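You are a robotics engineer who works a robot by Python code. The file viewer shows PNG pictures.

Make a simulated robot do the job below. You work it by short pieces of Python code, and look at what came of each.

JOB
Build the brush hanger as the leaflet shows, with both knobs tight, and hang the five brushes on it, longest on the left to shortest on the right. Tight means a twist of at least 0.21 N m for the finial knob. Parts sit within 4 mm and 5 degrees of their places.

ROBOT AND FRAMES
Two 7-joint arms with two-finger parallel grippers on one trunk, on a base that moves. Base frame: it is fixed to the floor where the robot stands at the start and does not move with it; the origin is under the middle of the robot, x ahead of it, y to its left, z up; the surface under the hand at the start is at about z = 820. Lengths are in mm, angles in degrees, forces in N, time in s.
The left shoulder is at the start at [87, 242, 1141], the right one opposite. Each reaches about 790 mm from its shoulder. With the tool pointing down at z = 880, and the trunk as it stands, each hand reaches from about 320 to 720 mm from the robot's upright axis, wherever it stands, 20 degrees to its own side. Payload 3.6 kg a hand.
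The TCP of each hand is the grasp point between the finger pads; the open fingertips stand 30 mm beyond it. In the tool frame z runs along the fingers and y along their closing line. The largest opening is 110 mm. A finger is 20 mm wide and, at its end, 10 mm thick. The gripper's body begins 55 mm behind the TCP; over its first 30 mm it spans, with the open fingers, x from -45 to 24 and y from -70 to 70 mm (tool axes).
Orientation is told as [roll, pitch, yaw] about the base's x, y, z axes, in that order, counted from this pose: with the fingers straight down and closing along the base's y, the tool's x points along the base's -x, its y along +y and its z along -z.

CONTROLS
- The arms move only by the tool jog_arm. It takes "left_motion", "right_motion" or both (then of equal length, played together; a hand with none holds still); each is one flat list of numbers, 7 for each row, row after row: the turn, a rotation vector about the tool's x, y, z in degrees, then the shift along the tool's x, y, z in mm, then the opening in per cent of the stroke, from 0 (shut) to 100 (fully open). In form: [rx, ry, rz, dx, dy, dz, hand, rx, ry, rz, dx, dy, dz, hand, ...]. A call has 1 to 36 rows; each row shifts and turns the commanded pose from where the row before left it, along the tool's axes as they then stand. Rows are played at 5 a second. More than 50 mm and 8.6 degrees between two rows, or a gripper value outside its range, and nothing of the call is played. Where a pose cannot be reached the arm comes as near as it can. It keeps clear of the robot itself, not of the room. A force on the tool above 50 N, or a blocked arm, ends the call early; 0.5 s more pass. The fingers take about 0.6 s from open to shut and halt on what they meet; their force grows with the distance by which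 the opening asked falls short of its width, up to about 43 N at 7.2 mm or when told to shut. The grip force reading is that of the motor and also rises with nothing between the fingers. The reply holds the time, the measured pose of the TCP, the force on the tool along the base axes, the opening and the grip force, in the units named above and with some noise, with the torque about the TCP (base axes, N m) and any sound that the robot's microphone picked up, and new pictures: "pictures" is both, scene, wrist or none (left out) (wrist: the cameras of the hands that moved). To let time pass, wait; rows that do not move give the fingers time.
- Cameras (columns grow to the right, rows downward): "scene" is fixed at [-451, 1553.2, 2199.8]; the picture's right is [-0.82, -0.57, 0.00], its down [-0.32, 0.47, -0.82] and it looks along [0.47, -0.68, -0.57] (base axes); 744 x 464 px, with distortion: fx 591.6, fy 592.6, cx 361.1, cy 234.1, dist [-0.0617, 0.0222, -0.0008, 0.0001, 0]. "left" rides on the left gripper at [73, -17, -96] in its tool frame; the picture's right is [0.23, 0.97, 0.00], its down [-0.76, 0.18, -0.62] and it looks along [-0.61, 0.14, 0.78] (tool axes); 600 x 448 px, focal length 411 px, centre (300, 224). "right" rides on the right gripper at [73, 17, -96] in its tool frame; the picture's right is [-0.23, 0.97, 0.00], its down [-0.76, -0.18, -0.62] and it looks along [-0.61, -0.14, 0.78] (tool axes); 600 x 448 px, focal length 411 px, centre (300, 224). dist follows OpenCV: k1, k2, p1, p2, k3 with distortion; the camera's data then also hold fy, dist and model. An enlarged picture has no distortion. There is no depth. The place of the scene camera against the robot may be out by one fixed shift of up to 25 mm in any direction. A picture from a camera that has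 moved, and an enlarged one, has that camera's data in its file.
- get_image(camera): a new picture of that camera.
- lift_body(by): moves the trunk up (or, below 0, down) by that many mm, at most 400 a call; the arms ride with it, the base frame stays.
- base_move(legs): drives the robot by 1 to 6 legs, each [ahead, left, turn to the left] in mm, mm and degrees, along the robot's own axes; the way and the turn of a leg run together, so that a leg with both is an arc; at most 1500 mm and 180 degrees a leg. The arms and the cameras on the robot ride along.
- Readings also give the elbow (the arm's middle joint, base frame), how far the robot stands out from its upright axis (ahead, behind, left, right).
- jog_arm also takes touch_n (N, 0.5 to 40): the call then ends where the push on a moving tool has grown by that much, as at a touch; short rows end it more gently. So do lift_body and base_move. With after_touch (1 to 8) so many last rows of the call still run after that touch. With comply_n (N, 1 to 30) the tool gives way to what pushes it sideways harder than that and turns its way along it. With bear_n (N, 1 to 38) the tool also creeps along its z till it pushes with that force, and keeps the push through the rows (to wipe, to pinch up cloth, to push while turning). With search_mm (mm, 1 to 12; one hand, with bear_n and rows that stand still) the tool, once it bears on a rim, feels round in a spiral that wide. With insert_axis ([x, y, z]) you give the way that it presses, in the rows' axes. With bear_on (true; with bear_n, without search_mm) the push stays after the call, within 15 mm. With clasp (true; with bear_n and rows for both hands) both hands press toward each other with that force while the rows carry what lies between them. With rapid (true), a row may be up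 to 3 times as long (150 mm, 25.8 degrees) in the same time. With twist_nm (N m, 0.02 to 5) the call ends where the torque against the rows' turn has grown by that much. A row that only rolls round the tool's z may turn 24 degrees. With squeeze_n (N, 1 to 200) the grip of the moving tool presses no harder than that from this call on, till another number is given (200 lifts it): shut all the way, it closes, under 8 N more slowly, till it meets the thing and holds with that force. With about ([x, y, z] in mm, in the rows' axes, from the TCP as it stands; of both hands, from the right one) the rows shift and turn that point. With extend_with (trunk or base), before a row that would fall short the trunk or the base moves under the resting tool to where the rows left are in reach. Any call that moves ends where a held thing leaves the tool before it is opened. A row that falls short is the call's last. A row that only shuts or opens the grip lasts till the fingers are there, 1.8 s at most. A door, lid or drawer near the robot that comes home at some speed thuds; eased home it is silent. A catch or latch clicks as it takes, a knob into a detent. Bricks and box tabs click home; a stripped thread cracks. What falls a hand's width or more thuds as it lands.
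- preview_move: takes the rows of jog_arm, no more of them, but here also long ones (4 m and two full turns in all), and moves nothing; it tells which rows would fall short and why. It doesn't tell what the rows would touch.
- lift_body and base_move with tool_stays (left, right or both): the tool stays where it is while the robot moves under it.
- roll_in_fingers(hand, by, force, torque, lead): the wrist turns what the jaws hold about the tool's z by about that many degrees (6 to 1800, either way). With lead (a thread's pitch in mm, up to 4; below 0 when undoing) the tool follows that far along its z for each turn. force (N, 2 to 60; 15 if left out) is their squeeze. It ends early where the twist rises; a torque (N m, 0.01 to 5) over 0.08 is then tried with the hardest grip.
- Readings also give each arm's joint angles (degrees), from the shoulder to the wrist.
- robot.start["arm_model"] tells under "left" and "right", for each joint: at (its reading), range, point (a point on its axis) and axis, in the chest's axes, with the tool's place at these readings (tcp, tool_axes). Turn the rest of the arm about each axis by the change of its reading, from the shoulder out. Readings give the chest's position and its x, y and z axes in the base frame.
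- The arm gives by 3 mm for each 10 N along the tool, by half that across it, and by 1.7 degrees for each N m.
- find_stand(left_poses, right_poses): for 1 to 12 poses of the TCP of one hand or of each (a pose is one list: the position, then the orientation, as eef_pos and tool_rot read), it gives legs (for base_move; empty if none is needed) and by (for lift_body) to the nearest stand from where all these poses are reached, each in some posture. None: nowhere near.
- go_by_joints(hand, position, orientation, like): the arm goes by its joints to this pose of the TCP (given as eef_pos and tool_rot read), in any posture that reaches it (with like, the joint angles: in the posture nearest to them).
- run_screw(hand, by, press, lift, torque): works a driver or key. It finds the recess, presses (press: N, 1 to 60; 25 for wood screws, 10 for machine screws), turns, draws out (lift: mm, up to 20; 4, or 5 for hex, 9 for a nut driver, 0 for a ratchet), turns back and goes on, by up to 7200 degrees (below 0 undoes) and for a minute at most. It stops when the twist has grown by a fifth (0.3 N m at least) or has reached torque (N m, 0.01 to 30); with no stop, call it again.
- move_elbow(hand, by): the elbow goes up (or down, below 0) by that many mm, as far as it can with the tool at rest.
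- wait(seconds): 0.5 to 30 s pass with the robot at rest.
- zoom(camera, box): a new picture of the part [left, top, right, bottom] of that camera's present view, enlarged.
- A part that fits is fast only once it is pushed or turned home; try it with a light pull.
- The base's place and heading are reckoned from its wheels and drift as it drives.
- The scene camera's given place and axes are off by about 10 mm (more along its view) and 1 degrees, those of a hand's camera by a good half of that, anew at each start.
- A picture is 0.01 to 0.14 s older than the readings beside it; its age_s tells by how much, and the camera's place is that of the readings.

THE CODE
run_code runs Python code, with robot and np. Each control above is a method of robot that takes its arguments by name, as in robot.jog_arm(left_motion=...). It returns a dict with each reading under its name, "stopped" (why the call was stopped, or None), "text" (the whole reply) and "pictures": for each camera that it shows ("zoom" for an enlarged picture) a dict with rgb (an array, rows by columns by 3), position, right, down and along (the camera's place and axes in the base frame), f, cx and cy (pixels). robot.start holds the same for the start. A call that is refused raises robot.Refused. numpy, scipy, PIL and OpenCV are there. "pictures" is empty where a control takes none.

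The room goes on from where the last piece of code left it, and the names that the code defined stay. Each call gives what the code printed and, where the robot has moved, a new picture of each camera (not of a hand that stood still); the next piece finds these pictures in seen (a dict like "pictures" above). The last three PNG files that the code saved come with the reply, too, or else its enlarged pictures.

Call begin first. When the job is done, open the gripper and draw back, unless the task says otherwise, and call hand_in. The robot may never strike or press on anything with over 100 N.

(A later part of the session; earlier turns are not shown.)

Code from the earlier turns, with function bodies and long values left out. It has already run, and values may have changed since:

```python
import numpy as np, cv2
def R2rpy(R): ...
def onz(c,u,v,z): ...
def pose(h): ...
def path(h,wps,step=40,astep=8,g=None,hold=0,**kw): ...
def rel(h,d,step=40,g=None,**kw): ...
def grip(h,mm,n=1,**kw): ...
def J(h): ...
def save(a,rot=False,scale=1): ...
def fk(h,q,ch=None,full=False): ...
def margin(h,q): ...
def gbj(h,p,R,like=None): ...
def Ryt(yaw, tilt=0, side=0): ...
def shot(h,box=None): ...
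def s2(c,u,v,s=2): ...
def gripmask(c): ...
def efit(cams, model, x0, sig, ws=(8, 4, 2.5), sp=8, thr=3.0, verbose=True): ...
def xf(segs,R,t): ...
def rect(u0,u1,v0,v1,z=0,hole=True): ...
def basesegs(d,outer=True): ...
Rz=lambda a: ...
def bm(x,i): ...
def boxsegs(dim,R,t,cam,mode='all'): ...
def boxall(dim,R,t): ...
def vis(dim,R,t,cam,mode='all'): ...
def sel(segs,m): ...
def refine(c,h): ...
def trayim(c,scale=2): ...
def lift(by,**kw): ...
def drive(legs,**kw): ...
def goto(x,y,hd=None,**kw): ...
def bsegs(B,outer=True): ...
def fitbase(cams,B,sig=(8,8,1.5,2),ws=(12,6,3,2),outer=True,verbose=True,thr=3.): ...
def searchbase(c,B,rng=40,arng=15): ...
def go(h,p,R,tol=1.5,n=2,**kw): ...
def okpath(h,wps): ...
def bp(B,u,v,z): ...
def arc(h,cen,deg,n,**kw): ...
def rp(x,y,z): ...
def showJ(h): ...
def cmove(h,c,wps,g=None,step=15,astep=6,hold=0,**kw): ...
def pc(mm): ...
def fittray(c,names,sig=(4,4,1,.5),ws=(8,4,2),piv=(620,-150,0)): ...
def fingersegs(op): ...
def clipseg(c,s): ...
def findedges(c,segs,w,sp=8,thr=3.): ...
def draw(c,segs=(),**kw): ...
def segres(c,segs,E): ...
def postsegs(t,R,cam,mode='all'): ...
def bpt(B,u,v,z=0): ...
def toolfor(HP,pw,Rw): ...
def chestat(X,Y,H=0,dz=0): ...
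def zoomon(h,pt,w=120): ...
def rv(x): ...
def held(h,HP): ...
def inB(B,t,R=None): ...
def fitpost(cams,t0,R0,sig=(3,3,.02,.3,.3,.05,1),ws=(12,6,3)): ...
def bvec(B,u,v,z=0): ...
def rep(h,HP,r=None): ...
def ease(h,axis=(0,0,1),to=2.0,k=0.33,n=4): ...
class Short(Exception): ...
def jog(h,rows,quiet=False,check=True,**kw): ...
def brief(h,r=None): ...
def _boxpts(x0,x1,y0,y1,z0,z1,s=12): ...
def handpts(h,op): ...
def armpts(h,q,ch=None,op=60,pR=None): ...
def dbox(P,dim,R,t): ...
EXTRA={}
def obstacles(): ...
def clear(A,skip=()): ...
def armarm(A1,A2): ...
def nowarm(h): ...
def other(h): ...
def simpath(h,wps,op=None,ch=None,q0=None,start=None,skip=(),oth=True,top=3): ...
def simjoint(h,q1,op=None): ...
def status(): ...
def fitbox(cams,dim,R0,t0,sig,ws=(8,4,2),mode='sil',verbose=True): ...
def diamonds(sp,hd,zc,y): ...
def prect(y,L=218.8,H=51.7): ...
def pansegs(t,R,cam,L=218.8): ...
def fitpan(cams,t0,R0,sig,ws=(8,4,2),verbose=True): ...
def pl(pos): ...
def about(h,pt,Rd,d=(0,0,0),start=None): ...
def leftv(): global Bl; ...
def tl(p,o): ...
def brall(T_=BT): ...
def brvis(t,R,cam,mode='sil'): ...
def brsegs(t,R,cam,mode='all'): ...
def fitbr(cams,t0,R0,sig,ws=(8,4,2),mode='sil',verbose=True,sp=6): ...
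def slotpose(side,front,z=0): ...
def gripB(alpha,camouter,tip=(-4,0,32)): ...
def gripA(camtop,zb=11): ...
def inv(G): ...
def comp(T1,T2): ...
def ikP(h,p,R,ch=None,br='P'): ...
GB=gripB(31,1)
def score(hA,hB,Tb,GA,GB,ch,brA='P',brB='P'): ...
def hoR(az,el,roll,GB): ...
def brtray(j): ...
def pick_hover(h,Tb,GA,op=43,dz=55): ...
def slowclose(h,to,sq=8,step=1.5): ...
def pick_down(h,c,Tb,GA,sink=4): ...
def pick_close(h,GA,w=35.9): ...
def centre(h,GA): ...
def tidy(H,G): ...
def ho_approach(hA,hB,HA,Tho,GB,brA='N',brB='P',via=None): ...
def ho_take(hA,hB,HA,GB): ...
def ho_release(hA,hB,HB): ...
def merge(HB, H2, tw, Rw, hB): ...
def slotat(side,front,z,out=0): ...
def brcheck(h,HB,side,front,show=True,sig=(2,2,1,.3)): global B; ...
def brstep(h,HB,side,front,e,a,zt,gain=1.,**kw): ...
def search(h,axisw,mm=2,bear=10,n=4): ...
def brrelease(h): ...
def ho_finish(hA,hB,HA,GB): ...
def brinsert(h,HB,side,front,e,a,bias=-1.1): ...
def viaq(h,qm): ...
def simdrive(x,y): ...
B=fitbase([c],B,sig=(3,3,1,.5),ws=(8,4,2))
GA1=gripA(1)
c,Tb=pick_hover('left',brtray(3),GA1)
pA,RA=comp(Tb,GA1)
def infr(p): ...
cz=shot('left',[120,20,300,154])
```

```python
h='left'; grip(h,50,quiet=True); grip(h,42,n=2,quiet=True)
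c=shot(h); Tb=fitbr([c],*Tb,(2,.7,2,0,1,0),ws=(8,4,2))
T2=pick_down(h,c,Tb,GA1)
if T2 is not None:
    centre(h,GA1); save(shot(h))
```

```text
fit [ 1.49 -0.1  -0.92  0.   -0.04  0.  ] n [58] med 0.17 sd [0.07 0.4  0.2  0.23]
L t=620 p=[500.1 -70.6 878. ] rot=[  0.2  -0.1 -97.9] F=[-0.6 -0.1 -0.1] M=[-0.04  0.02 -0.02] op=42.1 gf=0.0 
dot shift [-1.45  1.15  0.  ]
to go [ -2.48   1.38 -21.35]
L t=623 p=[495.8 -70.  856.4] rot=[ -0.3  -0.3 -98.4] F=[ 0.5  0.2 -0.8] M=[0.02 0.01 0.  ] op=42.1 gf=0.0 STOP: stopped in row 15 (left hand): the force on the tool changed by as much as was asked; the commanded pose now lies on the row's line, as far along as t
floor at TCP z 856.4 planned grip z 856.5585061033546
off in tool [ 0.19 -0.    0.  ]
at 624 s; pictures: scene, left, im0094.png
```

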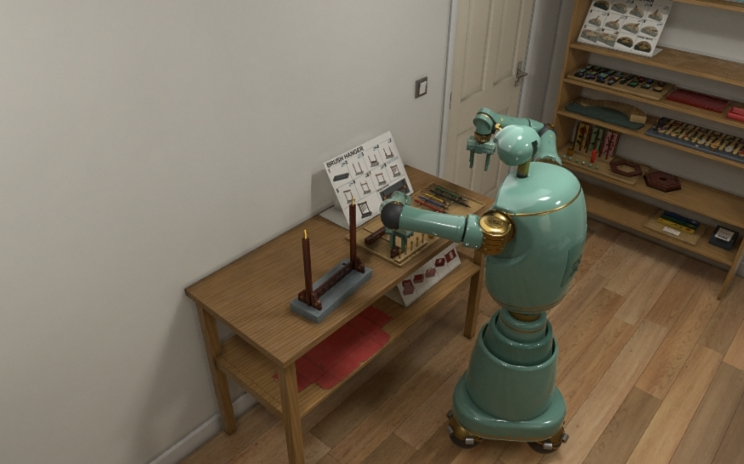

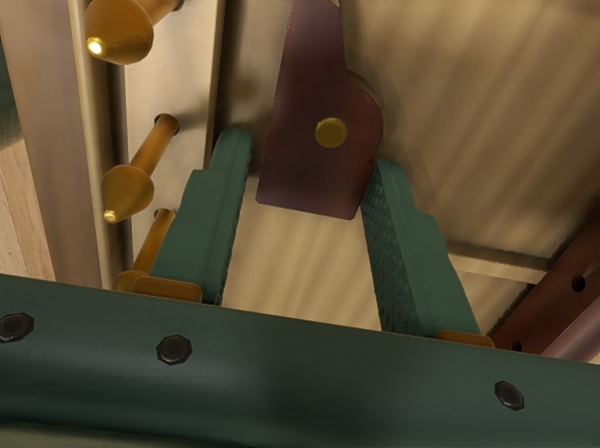

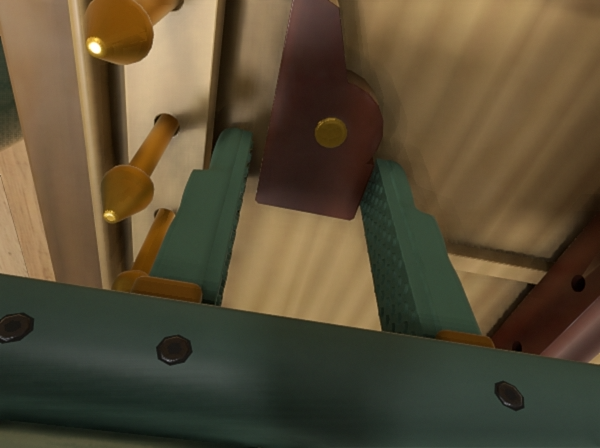

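```python
HA=pick_close('left',GA1); print(HA)
```

```text
L t=625 p=[496.7 -69.2 856.4] rot=[ -0.3  -0.1 -98.4] F=[-0.4 -1.7  0.6] M=[ 0.02 -0.03 -0.01] op=35.6 gf=5.5 
L t=626 p=[496.9 -69.2 856.4] rot=[ -0.3  -0.1 -98.4] F=[-0.4 -0.7  1.5] M=[0.02 0.   0.  ] op=35.0 gf=23.2 
L t=628 p=[498.5 -70.6 958.9] rot=[ -0.3  -0.1 -98.4] F=[-0.2  0.3 -0.3] M=[0.   0.   0.03] op=35.0 gf=23.3 
fit [-0.18  0.88 -1.11 -0.38 -0.39 -1.24] n [68] med 0.34 sd [0.09 0.43 0.21 0.81 0.17 0.56]
(array([-12.11,   0.03,  26.67]), array([[ 0.01, -0.01,  1.  ],
       [ 1.  ,  0.02, -0.01],
       [-0.02,  1.  ,  0.01]]))
at 628 s; pictures: scene, left, im0095.png
```

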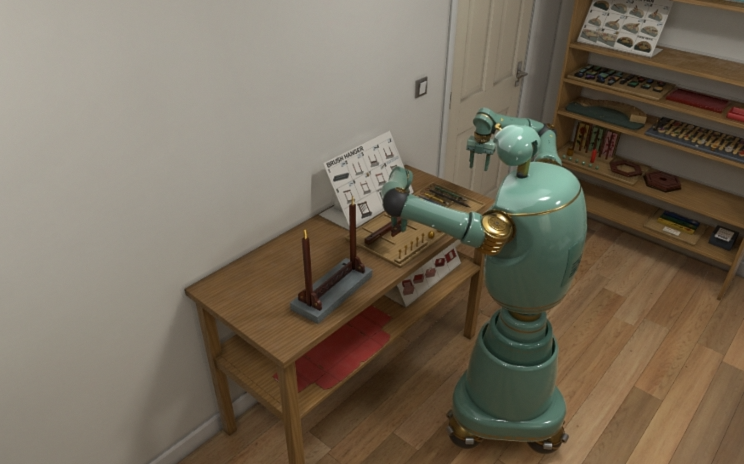

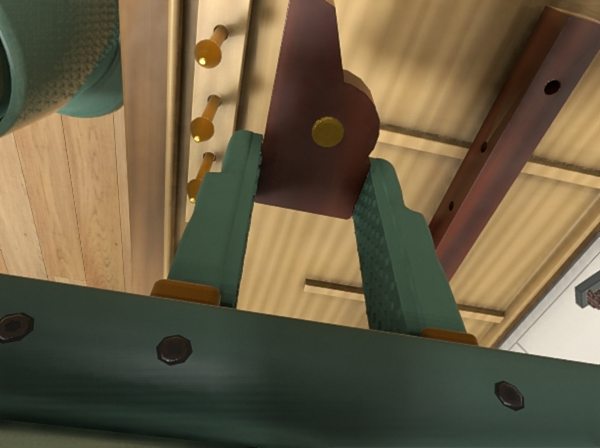

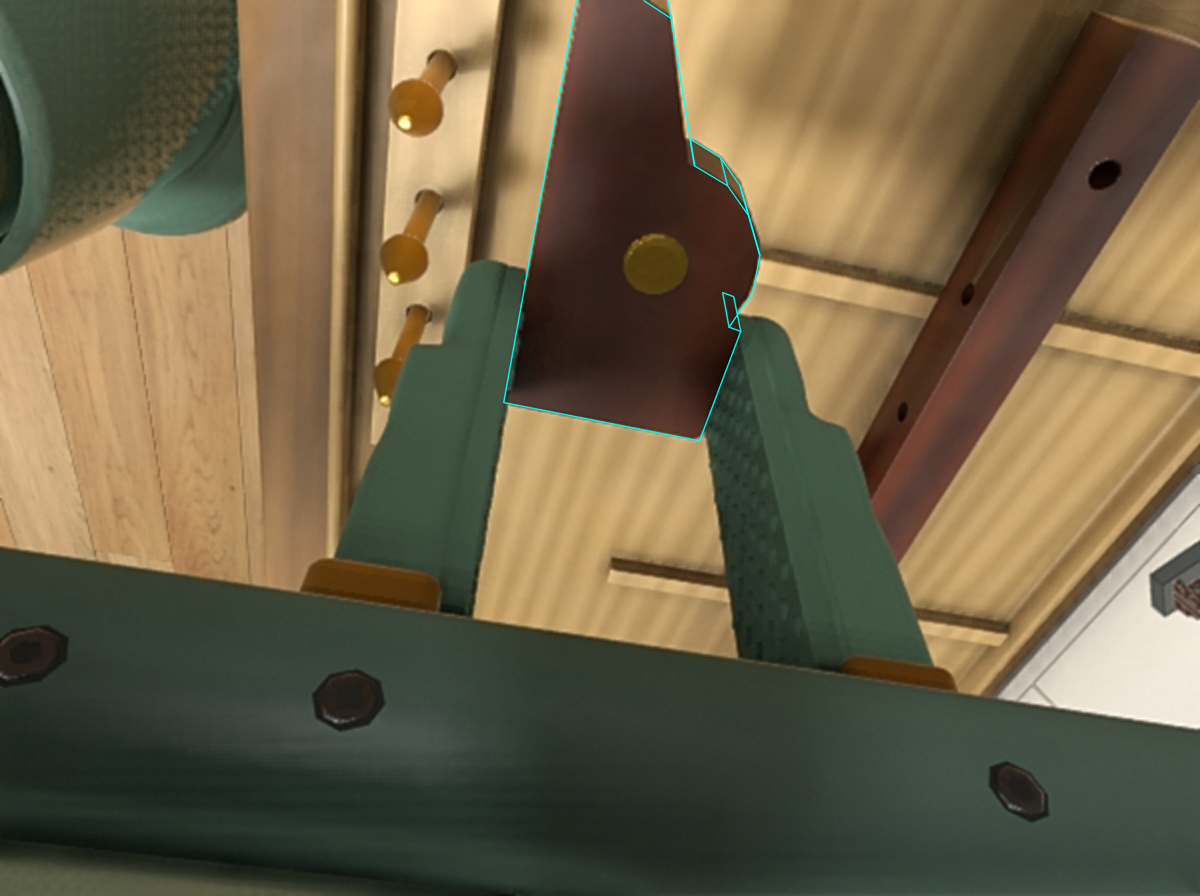

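```python
rel('left',[0,0,60],quiet=True)
goto(-70,-200)
Rb=hoR(-90,35,20,GB); Tho=(rp(510,0,1030)-Rb@[0,0,30],Rb)
pa,Ra=toolfor(HA,*Tho); print(pa,R2rpy(Ra))
simpath('left',[(pa,Ra)],top=4); path('left',[(pa,Ra)],hold=1); showJ('left')
pB,RB=comp(held('left',HA),GB); print(pB,R2rpy(RB),pose('right')[0],R2rpy(pose('right')[1]))
qb=ikP('right',pB-RB[:,2]*90,RB,None,'N'); print(np.round(qb),J('right')); simjoint('right',qb,30)
```

```text
drive [-72.3, -198.6, -1.6] None t 630.5
[ 433.43 -180.82 1030.91] [ 13.62  53.99 108.24]
sim left err 0.000 margin 24 q [ 91.  41. -77. 104. -84.  58. -39.] [(103, 'fing', 'pegs'), (132, 'body', 'pegs'), (140, 'fore', 'postR'), (158, 'wrist', 'postR')]
L t=635 p=[ 434.6 -182.3 1029.5] rot=[ 13.7  54.3 108.2] F=[-0.1  0.8  0.3] M=[0.02 0.01 0.01] op=35.0 gf=23.2 
   J left [102.2  41.4 -91.8 104.1 -69.9  47.2 -42.3] elbow [275.7, 217.1, 1144.0]
[ 432.61 -231.05 1052.93] [ 36.39 -16.38 -11.81] [ 316.5 -540.2 1058.7] [-0.1 -0.3 99.3]
[ 118.   45.  -84.  118. -103.   73. -117.] [ 108.4   73.3  -76.2  122.5 -126.4  134.6   80.7]
simjoint [(83, 'fing', 'other fing'), (209, 'fing', 'table'), (227, 'fing', 'pegs'), (242, 'body', 'other fing')] [ 314.37 -541.15 1058.55] [ 403.94 -279.13 1122.44]
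at 635 s; pictures: scene, right, left
```

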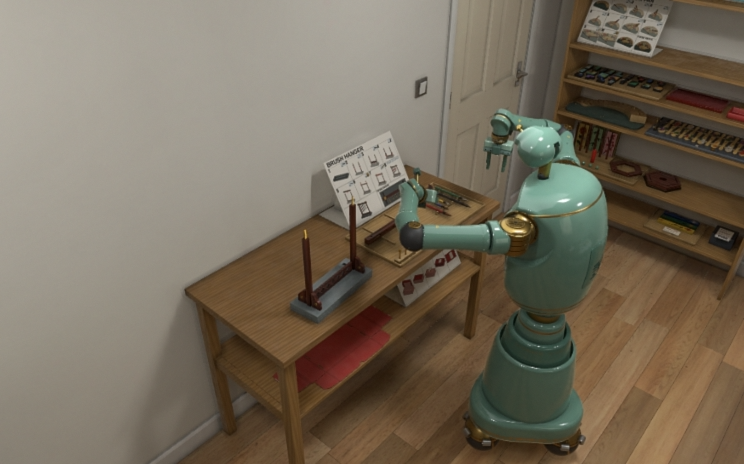

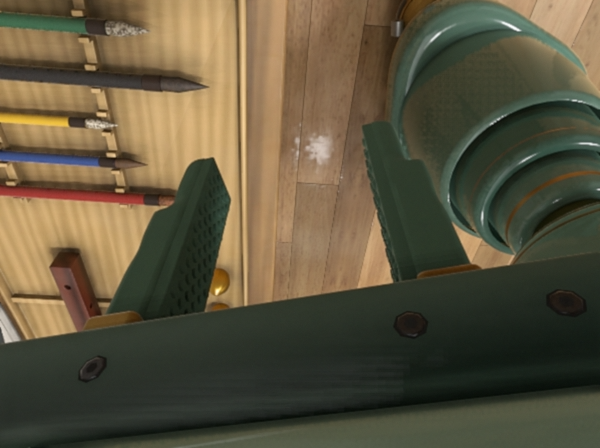

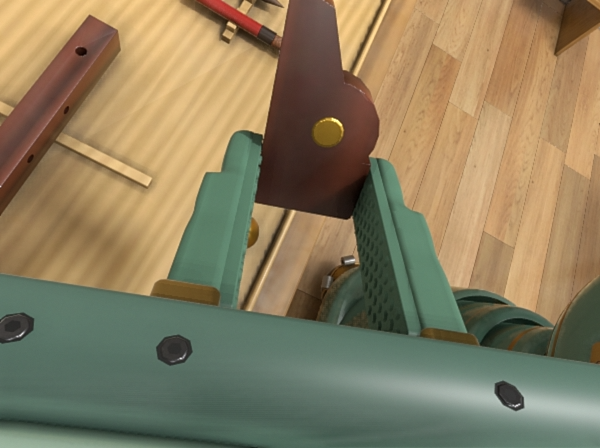

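```python
gbj('right',pB-RB[:,2]*90,RB,qb)
wps=[(pB-RB[:,2]*45,RB)]; simpath('right',wps+[(pB,RB)],op=30,top=4); path('right',wps,g=pc(30),hold=2,step=20)
c=shot('right'); t,R=held('left',HA); save(draw(c,brsegs(t,R,c)))
```

```text
R t=640 p=[ 403.1 -279.5 1123.3] rot=[ 36.4 -16.4 -11.7] F=[ 0.2 -0.2  0.9] M=[-0.01 -0.03  0.02] op=52.0 gf=0.0 
   J [ 117.    44.6  -82.7  118.4 -104.1   74.3 -117.6]
sim right err 0.000 margin 26 q [ 113.   36.  -92.  113. -111.   63. -109.] [(14, 'fing', 'other fing'), (141, 'fing', 'pegs'), (192, 'fing', 'table'), (210, 'body', 'pegs')]
R t=641 p=[ 416.8 -254.8 1085.3] rot=[ 36.6 -16.5 -11.8] F=[ 0.6 -0.3  0.8] M=[0.02 0.02 0.  ] op=30.0 gf=0.2
at 641 s; pictures: scene, right, im0096.png
```

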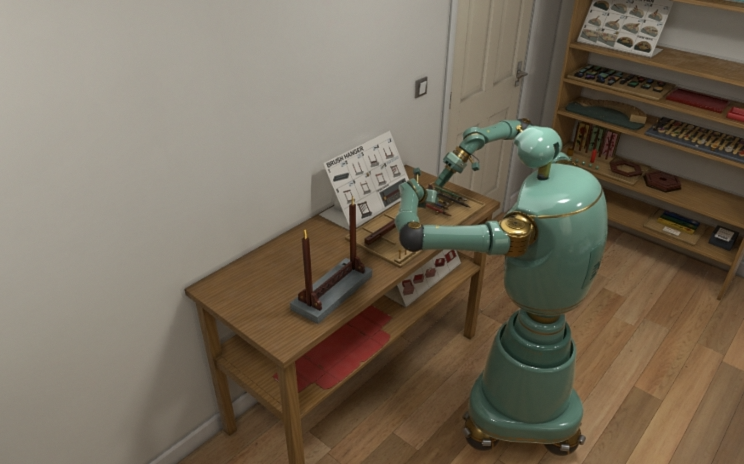

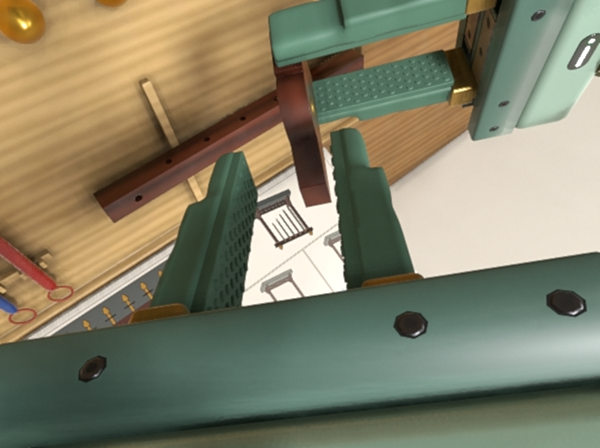

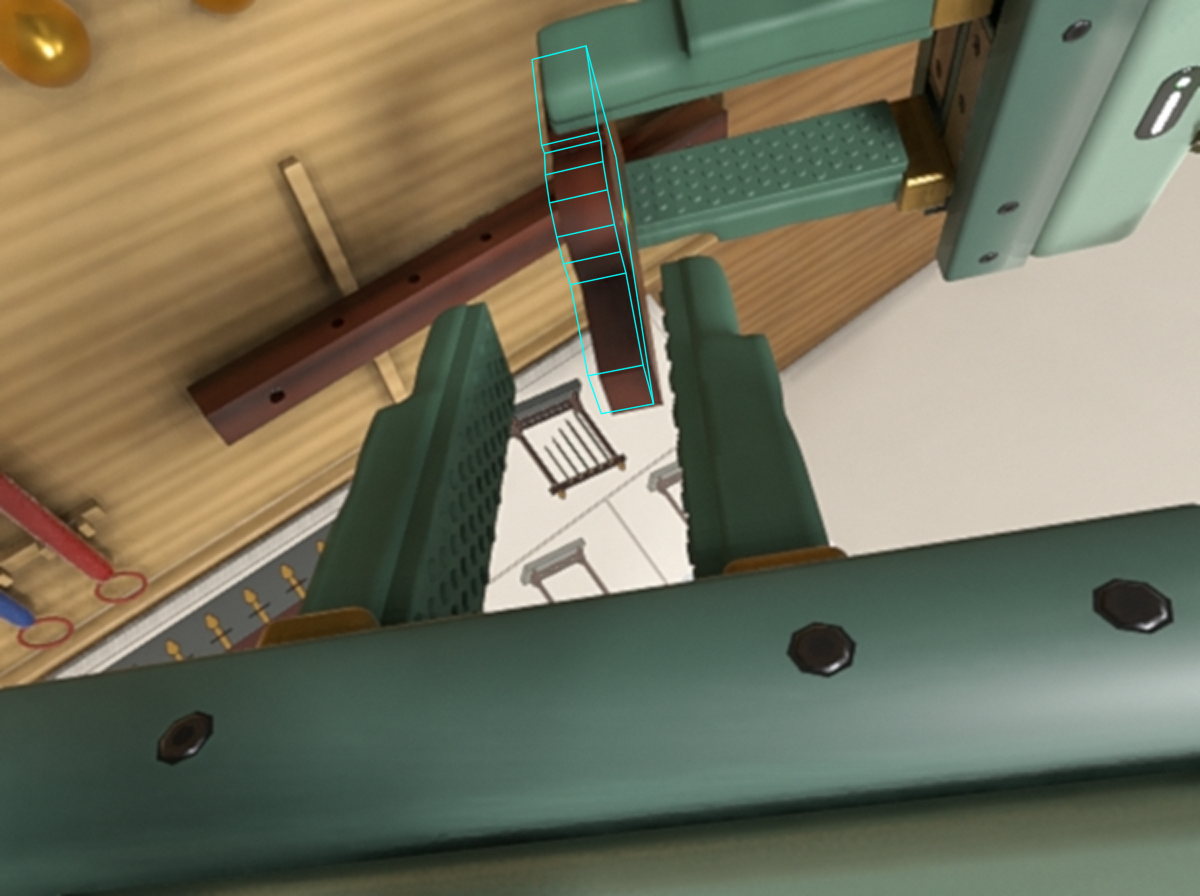

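```python
HB=ho_finish('left','right',HA,GB); print(HB); status()
```

```text
R t=644 p=[ 433.2 -231.3 1052.3] rot=[ 36.6 -17.  -11.7] F=[-0.3 -0.1 -0.2] M=[ 0.   -0.01  0.02] op=30.0 gf=0.0 
fit [ 0.22 -1.96  0.22  0.39 -0.08  0.38] n [46] med 0.30 sd [0.81 0.13 0.24 0.21 0.3  0.22]
off 2.6520903067030326
R t=647 p=[ 432.4 -229.3 1054.7] rot=[ 36.3 -16.9 -11.7] F=[ 0.6 -1.8 -0.4] M=[-0.06 -0.05  0.02] op=12.0 gf=4.5 
R t=647 p=[ 432.5 -228.8 1054.6] rot=[ 36.4 -17.  -11.5] F=[ 0.3 -3.5  0.4] M=[-0.08 -0.06  0.08] op=11.3 gf=42.3 
L t=647 p=[ 435.  -179.5 1030.3] rot=[ 13.9  54.2 108.2] F=[-1.6  3.6  1.3] M=[-0.08  0.04 -0.13] op=35.0 gf=22.9 
L t=650 p=[ 430.5 -124.  1071.3] rot=[ 13.1  54.2 107.7] F=[-0.4  0.3  0.2] M=[0.01 0.01 0.02] op=52.1 gf=0.1 
fit [1.43 1.91 0.93 0.02 0.15 0.04] n [44] med 0.07 sd [0.08 0.67 0.31 0.5  0.27 0.48]
fit [ 0.42  0.13  0.02  0.29 -0.26  0.6 ] n [39] med 0.32 sd [0.41 0.12 0.36 0.18 0.48 0.22]
(array([20.76, -0.18, 55.69]), array([[ 0.85,  0.01, -0.52],
       [ 0.01, -1.  , -0.  ],
       [-0.52, -0.  , -0.85]]))
(array([20.76, -0.18, 55.69]), array([[ 0.85,  0.01, -0.52],
       [ 0.01, -1.  , -0.  ],
       [-0.52, -0.  , -0.85]]))
L t=650 p=[ 430.5 -124.  1071.3] rot=[ 13.1  54.2 107.7] F=[-0.4  0.3  0.2] M=[0.01 0.01 0.02] op=52.1 gf=0.1 
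   J left [105.5  50.3 -88.1 106.1 -66.7  56.9 -48.9] elbow [245.6, 259.5, 1156.5]
   clear [(113, 'fore', 'postR'), (118, 'wrist', 'postR'), (159, 'fing', 'pegs')]
R t=650 p=[ 432.5 -228.5 1054.6] rot=[ 36.6 -16.7 -12.1] F=[-0.9 -0.3 -0.7] M=[ 0.03 -0.01 -0.03] op=11.2 gf=42.2 
   J right [ 109.3   35.2  -87.6  113.3 -114.8   66.9 -110.3] elbow [274.7, -601.1, 1176.9]
   clear [(144, 'fing', 'pegs'), (199, 'fing', 'table'), (209, 'body', 'pegs')]
   arms [(53, 'fing', 'fing'), (69, 'fing', 'body')] robot [-72.0, -198.5, -1.6] [-3.5, -198.2, 1140.5]
at 650 s; pictures: scene, right, left, im0097.png
```

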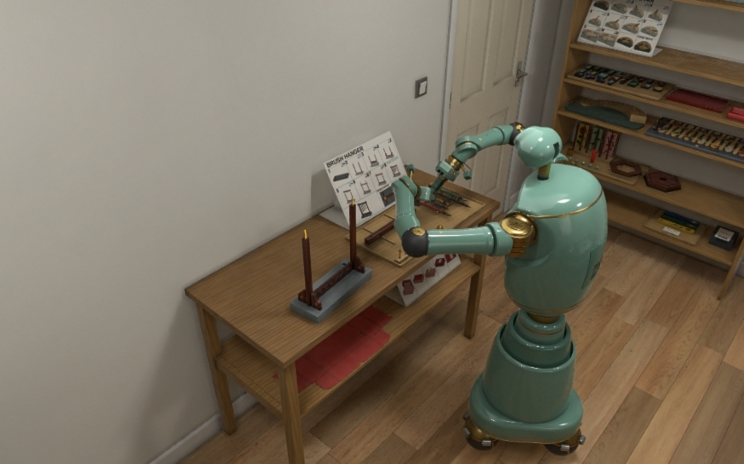

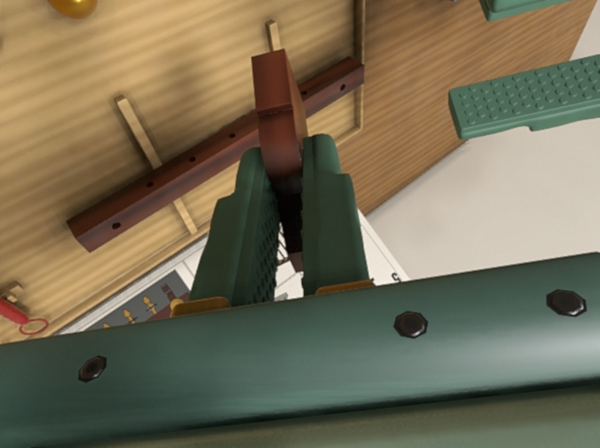

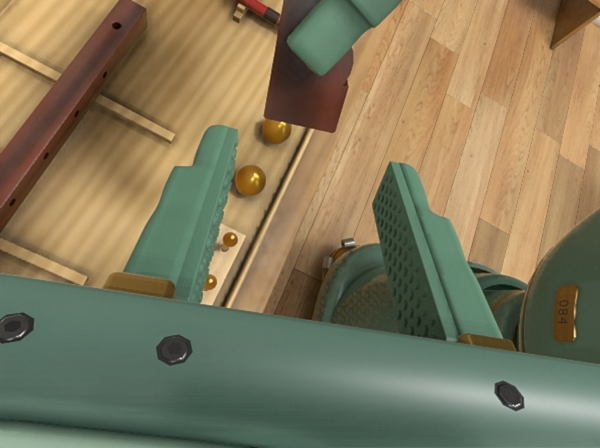

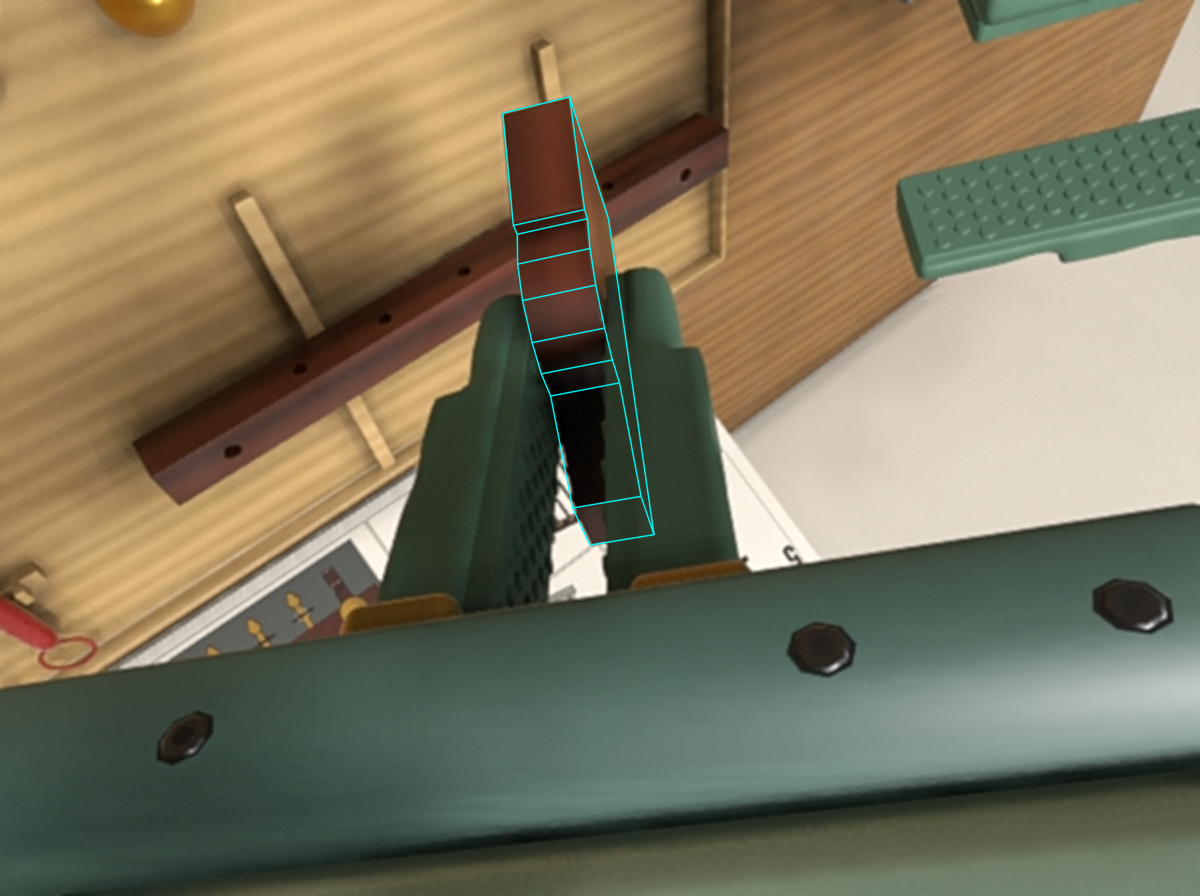

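```python
pl=rp(400,340,1050); wps=[(pose('left')[0]+[-10,60,20],pose('left')[1]),(rp(430,250,1060),Ryt(170,20)),(pl,Ryt(-110,0))]
simpath('left',wps); path('left',wps); showJ('left')
pF,RF=toolfor(HB,*slotat(-1,0,0,0)); print(pF,R2rpy(RF))
pr_=rp(450,-270,1020); q1=ikP('right',pr_,RF,None,'N'); q0=J('right'); print(np.round(q0),np.round(q1))
wps=[fk('right',q0+(q1-q0)*f) for f in np.linspace(0,1,6)[1:]]; wps[-1]=(pr_,RF); simpath('right',wps)
for X,Y in[(130,220),(120,180),(120,260)]:
    ch=chestat(X,Y,0,0); q=ikP('right',pF,RF,ch,'N')
    if q is not None: print(X,Y,np.round(q),round(margin('right',q)),clear(armpts('right',q,ch,12,(pF,RF)),skip=('fing',))[:3])
```

```text
sim left err 0.000 margin 12 q [ 124.   73.  -95.  122. -120.  125.   77.] [(74, 'fing', 'other fing'), (96, 'fore', 'postR'), (100, 'wrist', 'postR')]
L t=655 p=[ 338.   128.7 1048.7] rot=[  -0.3   -0.2 -109.7] F=[-0.8  0.2 -0.6] M=[-0.01 -0.05  0.  ] op=52.1 gf=0.1 
   J left [ 130.5   72.8 -105.1  121.2 -116.1  119.9   79. ] elbow [130.9, 327.7, 1196.1]
[602.5  147.63 911.25] [ -0.2 -31.4 178.5]
[ 108.   35.  -88.  113. -115.   66. -110.] [ 122.   44. -115.   90. -102.  132.   -6.]
sim right err 0.000 margin 31 q [ 122.   44. -115.   90. -102.  131.   -6.] [(143, 'fing', 'pegs'), (145, 'fing', 'table'), (213, 'body', 'pegs')]
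130 220 [ 102.   15. -104.   73.  -96.  115.   19.] 38 [(23, 'body', 'postR'), (49, 'fore', 'postR'), (53, 'wrist', 'postR')]
120 180 [ 101.    7. -104.   64.  -96.  116.   17.] 30 [(23, 'body', 'postR'), (48, 'fore', 'postR'), (53, 'wrist', 'postR')]
120 260 [ 102.   20. -106.   74.  -97.  116.   14.] 41 [(23, 'body', 'postR'), (43, 'fore', 'postR'), (53, 'wrist', 'postR')]
at 655 s; pictures: scene, left
```

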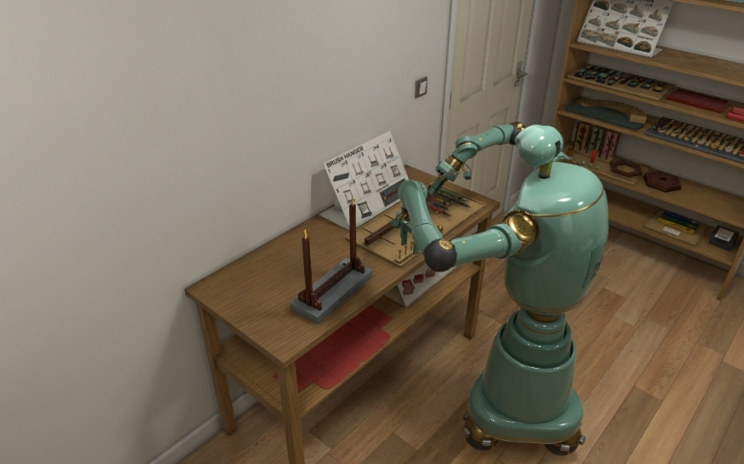

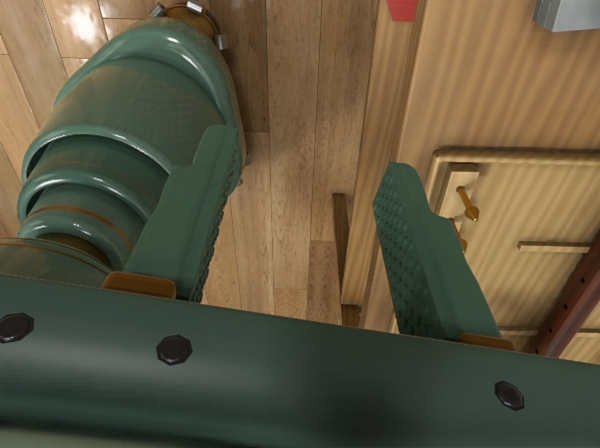

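```python
path('right',wps); showJ('right')
if simdrive(-75,220)>50: goto(-75,220)
if simdrive(130,220)>50: goto(130,220)
wps=[((640,0,1000),RF),((655,60,970),RF)]
simpath('right',wps+[toolfor(HB,*slotat(-1,0,40,35)),toolfor(HB,*slotat(-1,0,12,2))],top=5)
path('right',wps,step=25,touch_n=8); status()
c=shot('right'); t,R=comp((c['tp'],c['tR']),HB); save(draw(c,bsegs(B)+brsegs(t,R,c)))
```

```text
R t=661 p=[ 372.5 -481.1 1019.6] rot=[ -0.2 -31.3 178.6] F=[ 0.1  0.9 -0.4] M=[-0.01  0.    0.  ] op=11.2 gf=42.5 
   J right [ 117.    45.6 -107.1   89.8 -109.4  137.7   -7.8] elbow [234.0, -648.5, 1200.4]
simdrive [(130, 'right', 'fing', 'pegs'), (153, 'left', 'body', 'postR'), (156, 'right', 'cam', 'pegs')]
drive [-77.1, 215.1, -2.8] None t 663.6
simdrive [(71, 'left', 'body', 'postL'), (86, 'left', 'wrist', 'postL'), (102, 'left', 'fore', 'postL')]
drive [124.6, 222.0, -2.7] None t 666.9
sim right err 0.000 margin 28 q [ 103.   10. -106.   67.  -95.  117.   14.] [(11, 'fing', 'postR'), (16, 'fing', 'panel'), (25, 'body', 'postR'), (39, 'fing', 'slab'), (49, 'fore', 'postR')]
R t=674 p=[654.1  59.4 969.8] rot=[ -0.3 -31.3 178.2] F=[-0.2 -0.3  0.3] M=[-0.03 -0.02  0.02] op=11.2 gf=42.3 
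L t=674 p=[ 545.9  539.9 1048.2] rot=[  -0.4   -0.2 -111.5] F=[ 0.  -0.2  0.2] M=[ 0.02 -0.02 -0.01] op=52.1 gf=0.1 
   J left [ 130.5   72.7 -105.2  121.3 -116.2  119.9   78.9] elbow [346.9, 746.3, 1197.8]
   clear [(71, 'body', 'postL'), (86, 'wrist', 'postL'), (101, 'fore', 'postL')]
R t=674 p=[654.1  59.4 969.8] rot=[ -0.3 -31.3 178.2] F=[-0.2 -0.3  0.3] M=[-0.03 -0.02  0.02] op=11.2 gf=42.3 
   J right [ 106.8   15.  -106.1   56.  -107.2  134.5  -10.6] elbow [507.0, -88.9, 1170.0]
   clear [(81, 'body', 'postR'), (88, 'fing', 'postR'), (97, 'fing', 'slab')]
   arms [(363, 'upper', 'upper'), (374, 'body', 'body')] robot [124.5, 222.1, -2.7] [194.5, 220.8, 1147.6]
at 674 s; pictures: scene, right, left, im0098.png
```

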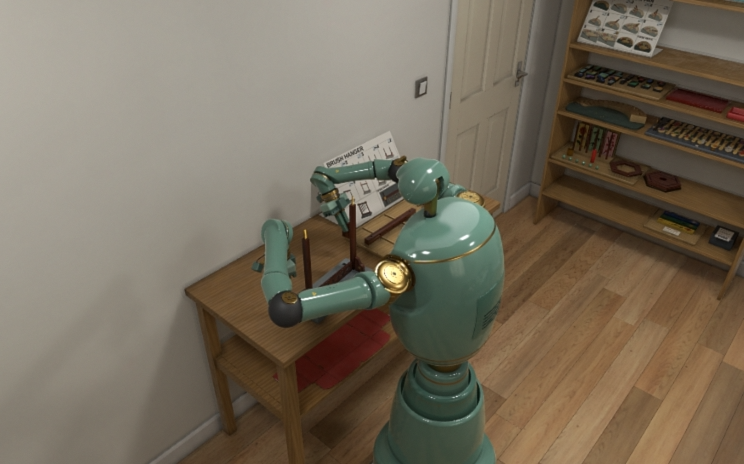

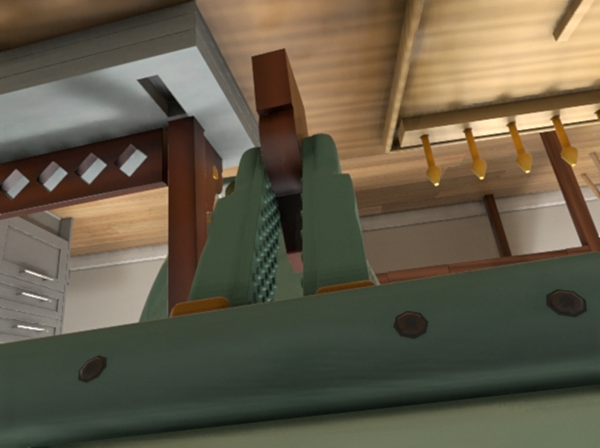

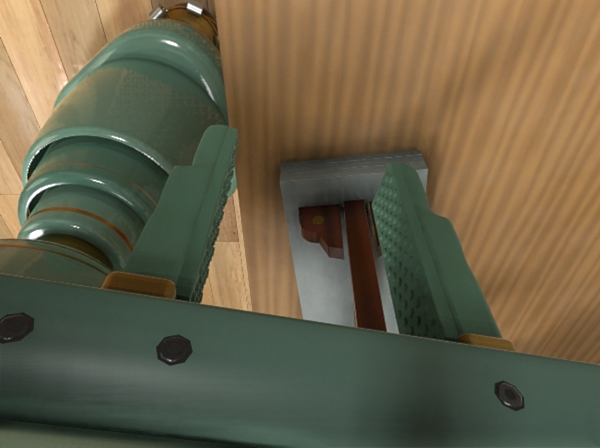

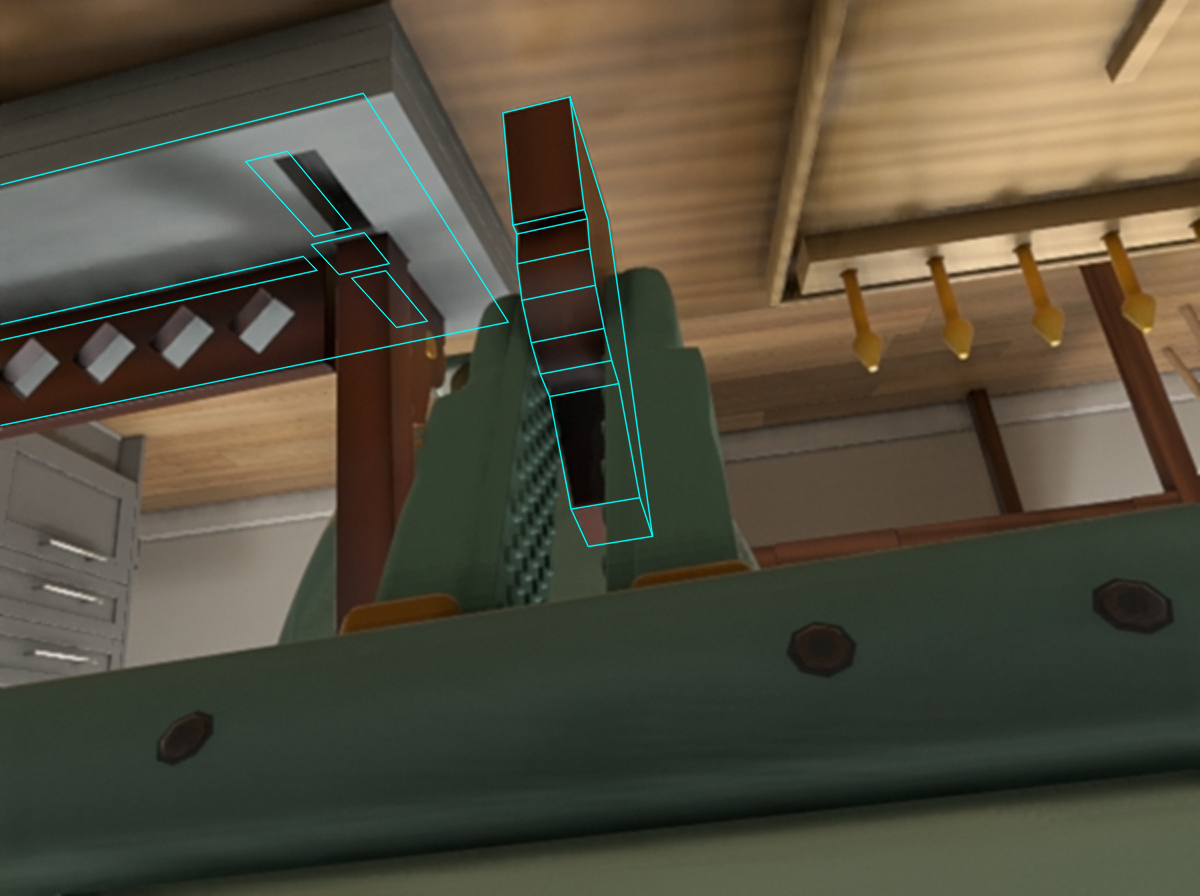

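```python
B1=np.array(B); B1[1]-=8
B1=fitbase([c],B1,sig=(5,5,1,1),ws=(10,5,2)); print(B1-B); B=B1; save(draw(c,bsegs(B)))
def updpanel():
    o=EXTRA['panel']; EXTRA['panel']=(o[0],Rz(B[3]),bpt(B,0,0,o[2][2]-852.4))
print(EXTRA['panel']); updpanel()
if efit.med<.25 and efit.n>60:
    path('right',[toolfor(HB,*slotat(-1,0,40,35))],step=15,touch_n=5); print(clear(nowarm('right'))[:4]); showJ('right')
    path('right',[toolfor(HB,*slotat(-1,0,12,4))],step=8,touch_n=4,hold=2); print(clear(nowarm('right'))[:4]); showJ('right')
    c,Bf,e,a=brcheck('right',HB,-1,0)
```

```text
fit [563.6  266.59 853.19  87.79] n [111] med 0.07 sd [0.5  0.21 0.37 0.1 ]
[-1.34 -7.04  0.28 -0.15]
([219, 8, 40], array([[ 0.03, -1.  ,  0.  ],
       [ 1.  ,  0.03,  0.  ],
       [ 0.  ,  0.  ,  1.  ]]), array([567.13, 272.65, 872.79]))
R t=678 p=[635.6 138.4 951.3] rot=[ -0.3 -31.3 178.6] F=[ 0.4  0.1 -0.2] M=[ 0.02  0.   -0.01] op=11.2 gf=42.5 
[(44, 'fing', 'postR'), (53, 'fore', 'postR'), (58, 'body', 'postR'), (61, 'fing', 'panel')]
   J right [ 102.7    7.3 -101.2   56.4 -106.   129.9    1.2] elbow [511.7, -48.9, 1146.4]
R t=680 p=[603.1 141.1 924.8] rot=[ -0.3 -31.3 178.5] F=[ 0.1 -0.3 -0.3] M=[-0.01  0.   -0.03] op=11.2 gf=42.1 
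[(11, 'fing', 'postR'), (19, 'fing', 'panel'), (25, 'body', 'postR'), (41, 'fing', 'slab')]
   J right [  98.5   12.1  -97.6   68.5 -106.4  124.    12.3] elbow [511.4, -75.3, 1128.4]
foot in slot frame [ 3.48 -0.54 14.28] [ 0.08 -0.03  0.17] n 109 med 0.10 B [562.27 267.65 851.87  87.89] sd [0.25 0.08 0.22 0.07]
at 680 s; pictures: scene, right, im0099.png, im0100.png
```

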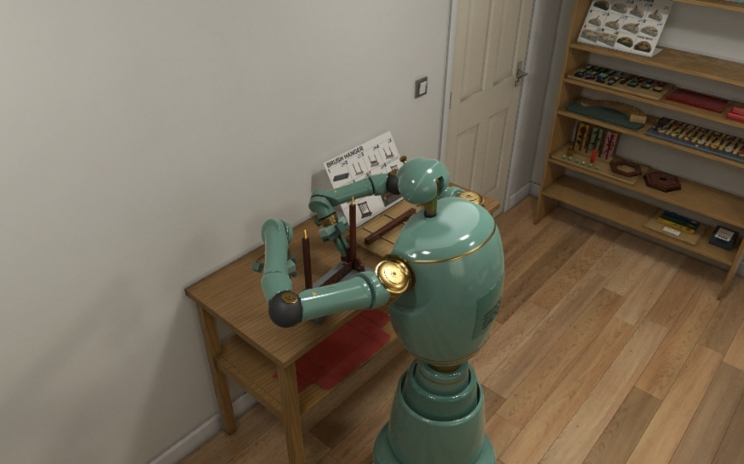

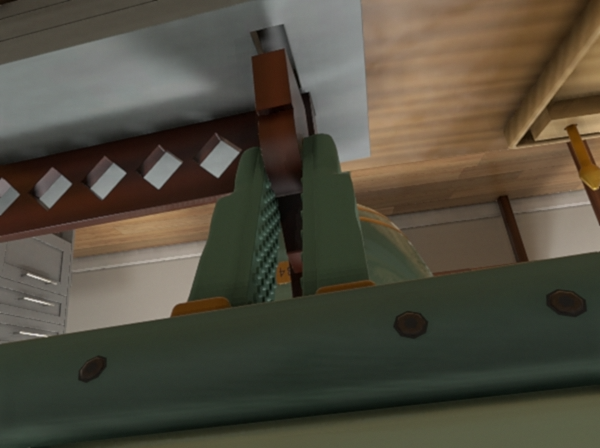

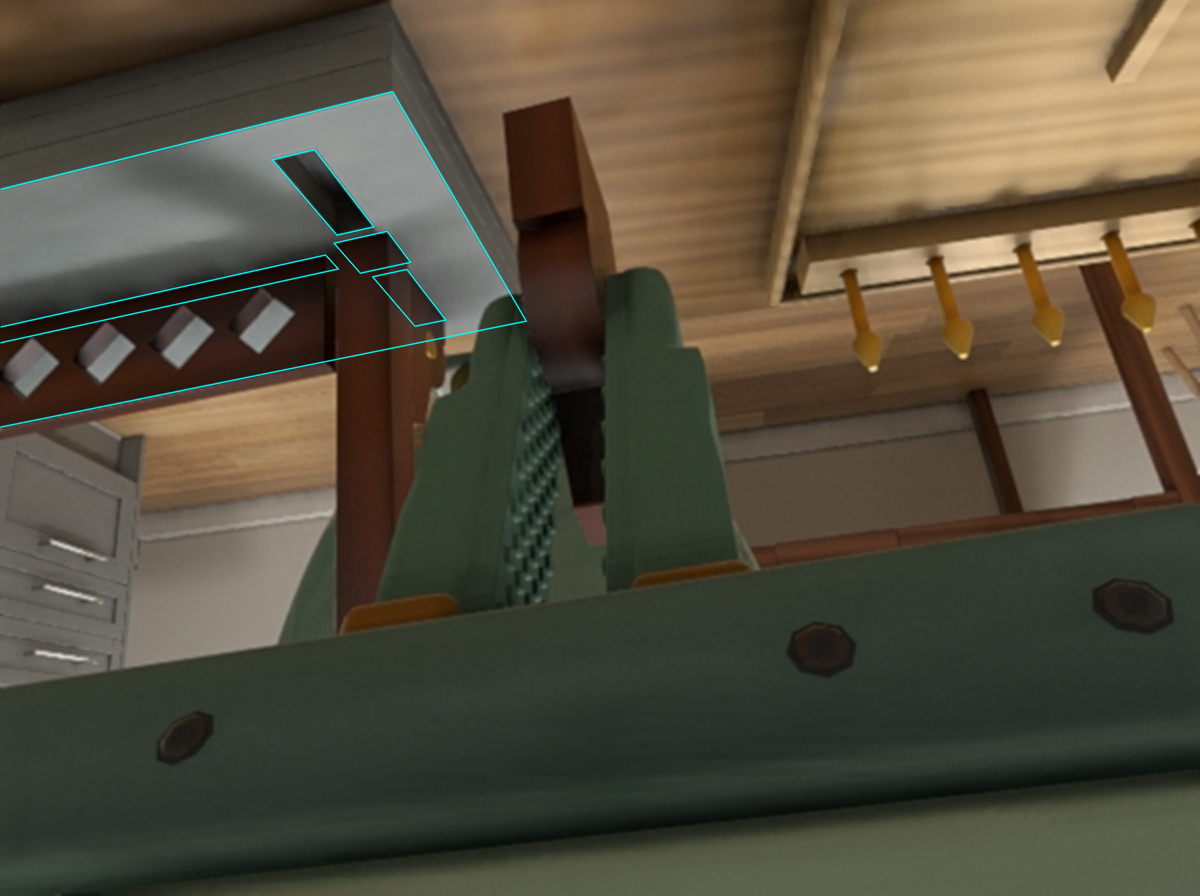

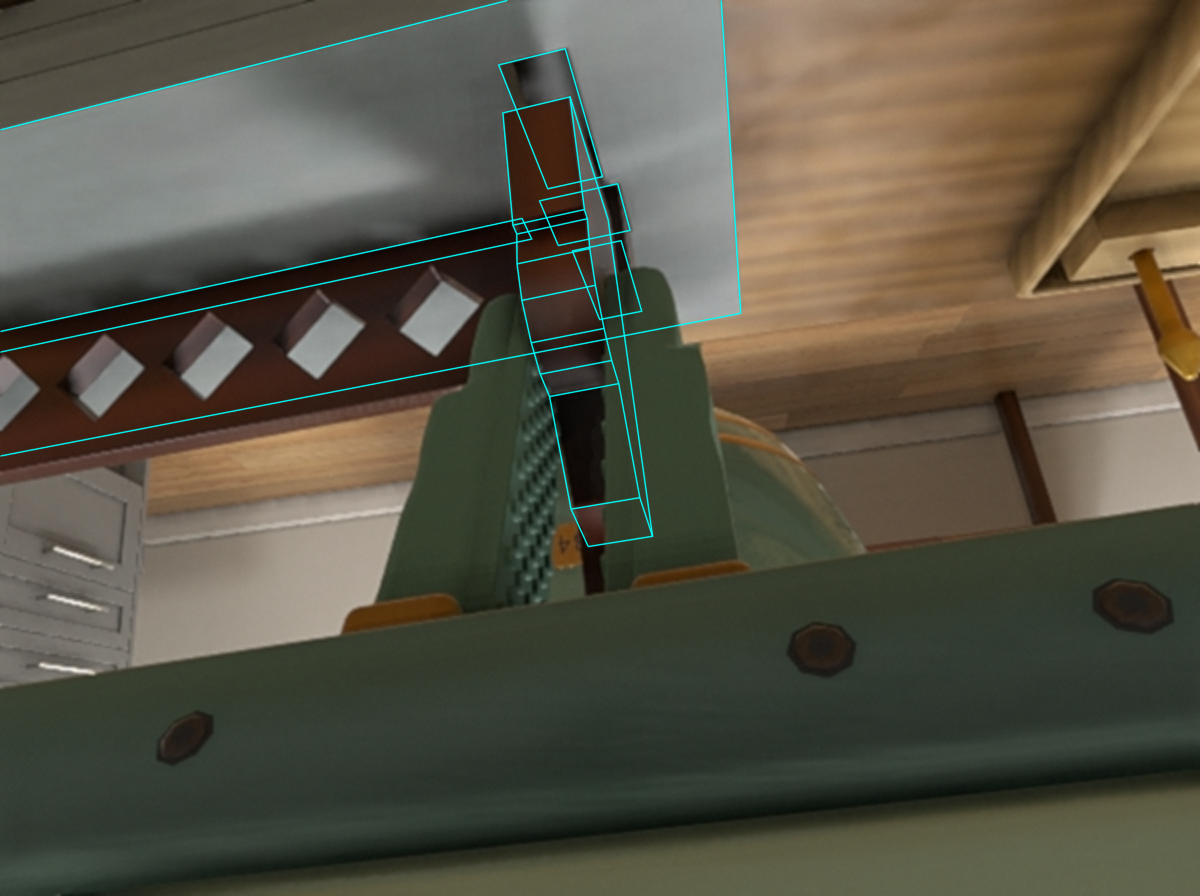

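```python
B=Bf.copy(); B[2]=852.4
e=brinsert('right',HB,-1,0,e,a,bias=-1.0); print(e); print(clear(nowarm('right'))[:4]); brief('right')
```

```text
foot in slot frame [-0.28  0.11  3.76] [ 0.11 -0.07  0.13] n 112 med 0.10 B [561.88 267.53 852.5   87.92] sd [0.25 0.08 0.21 0.07]
foot in slot frame [-1.58  0.02  2.44] [-0.    0.01  0.23] n 111 med 0.10 B [562.84 268.17 852.11  87.86] sd [0.26 0.08 0.21 0.07]
foot in slot frame [-1.52 -0.07  2.52] [-0.01  0.02  0.19] n 112 med 0.09 B [562.79 268.17 852.14  87.88] sd [0.26 0.08 0.22 0.07]
R t=685 p=[598.5 143.3 910.3] rot=[ -0.2 -31.5 178.5] F=[-1.2  0.   1.8] M=[ 0.01  0.03 -0.01] op=11.2 gf=42.1 STOP: stopped in row 6 (right hand): the force on the tool changed by as much as was asked; the commanded pose now lies on the row's line, as far along as t
foot in slot frame [-1.31 -0.28 -0.27] [0.04 0.08 0.13] n 118 med 0.10 B [562.5  267.49 852.    87.97] sd [0.26 0.08 0.21 0.06]
R t=691 p=[599.8 142.2 899.3] rot=[  0.3 -31.4 177.7] F=[-0.8 -0.4  0.5] M=[-0.01  0.06 -0.02] op=11.2 gf=42.8 STOP: stopped in row 4 (right hand): it sank and bears again, or is held from two sides; the commanded pose is now the measured one
   > the right tool went since the first touch: [-0.3, 1.5, -12.0]
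   stopped: stopped in row 4 (right hand): it sank and bears again, or is held from two sides; the commanded pose is now the measured one
foot in slot frame [ -1.23   0.26 -12.12] [-0.32 -0.23 -0.47] n 118 med 0.13 B [563.37 267.68 852.42  87.93] sd [0.3  0.08 0.22 0.06]
    F [-0.8, -0.4, 0.5] [-0.01, 0.06, -0.02]
foot in slot frame [ -1.16   0.3  -12.04] [-0.4  -0.29 -0.39] n 116 med 0.12 B [562.68 267.07 852.67  87.85] sd [0.3  0.08 0.22 0.06]
    F [0.5, -1.1, 6.7] [-0.04, -0.04, -0.01]
R t=693 p=[599.9 142.2 899.3] rot=[  0.3 -31.4 177.7] F=[-1.6 -0.3  1.8] M=[-0.02  0.07 -0.02] op=11.2 gf=41.6 STOP: stopped in row 3 (right hand): the force on the tool changed by as much as was asked; the commanded pose now lies on the row's line, as far along as t
foot in slot frame [ -1.02   0.28 -11.95] [-0.35 -0.27 -0.44] n 118 med 0.12 B [563.19 267.81 852.46  87.79] sd [0.3  0.08 0.22 0.06]
[ -1.02   0.28 -11.95]
[(9, 'fing', 'postR'), (13, 'fing', 'panel'), (16, 'fing', 'slab'), (23, 'body', 'postR')]
R t=693 p=[599.9 142.2 899.3] rot=[  0.3 -31.4 177.7] F=[-1.6 -0.3  1.8] M=[-0.02  0.07 -0.02] op=11.2 gf=41.6
at 693 s; pictures: scene, right
```

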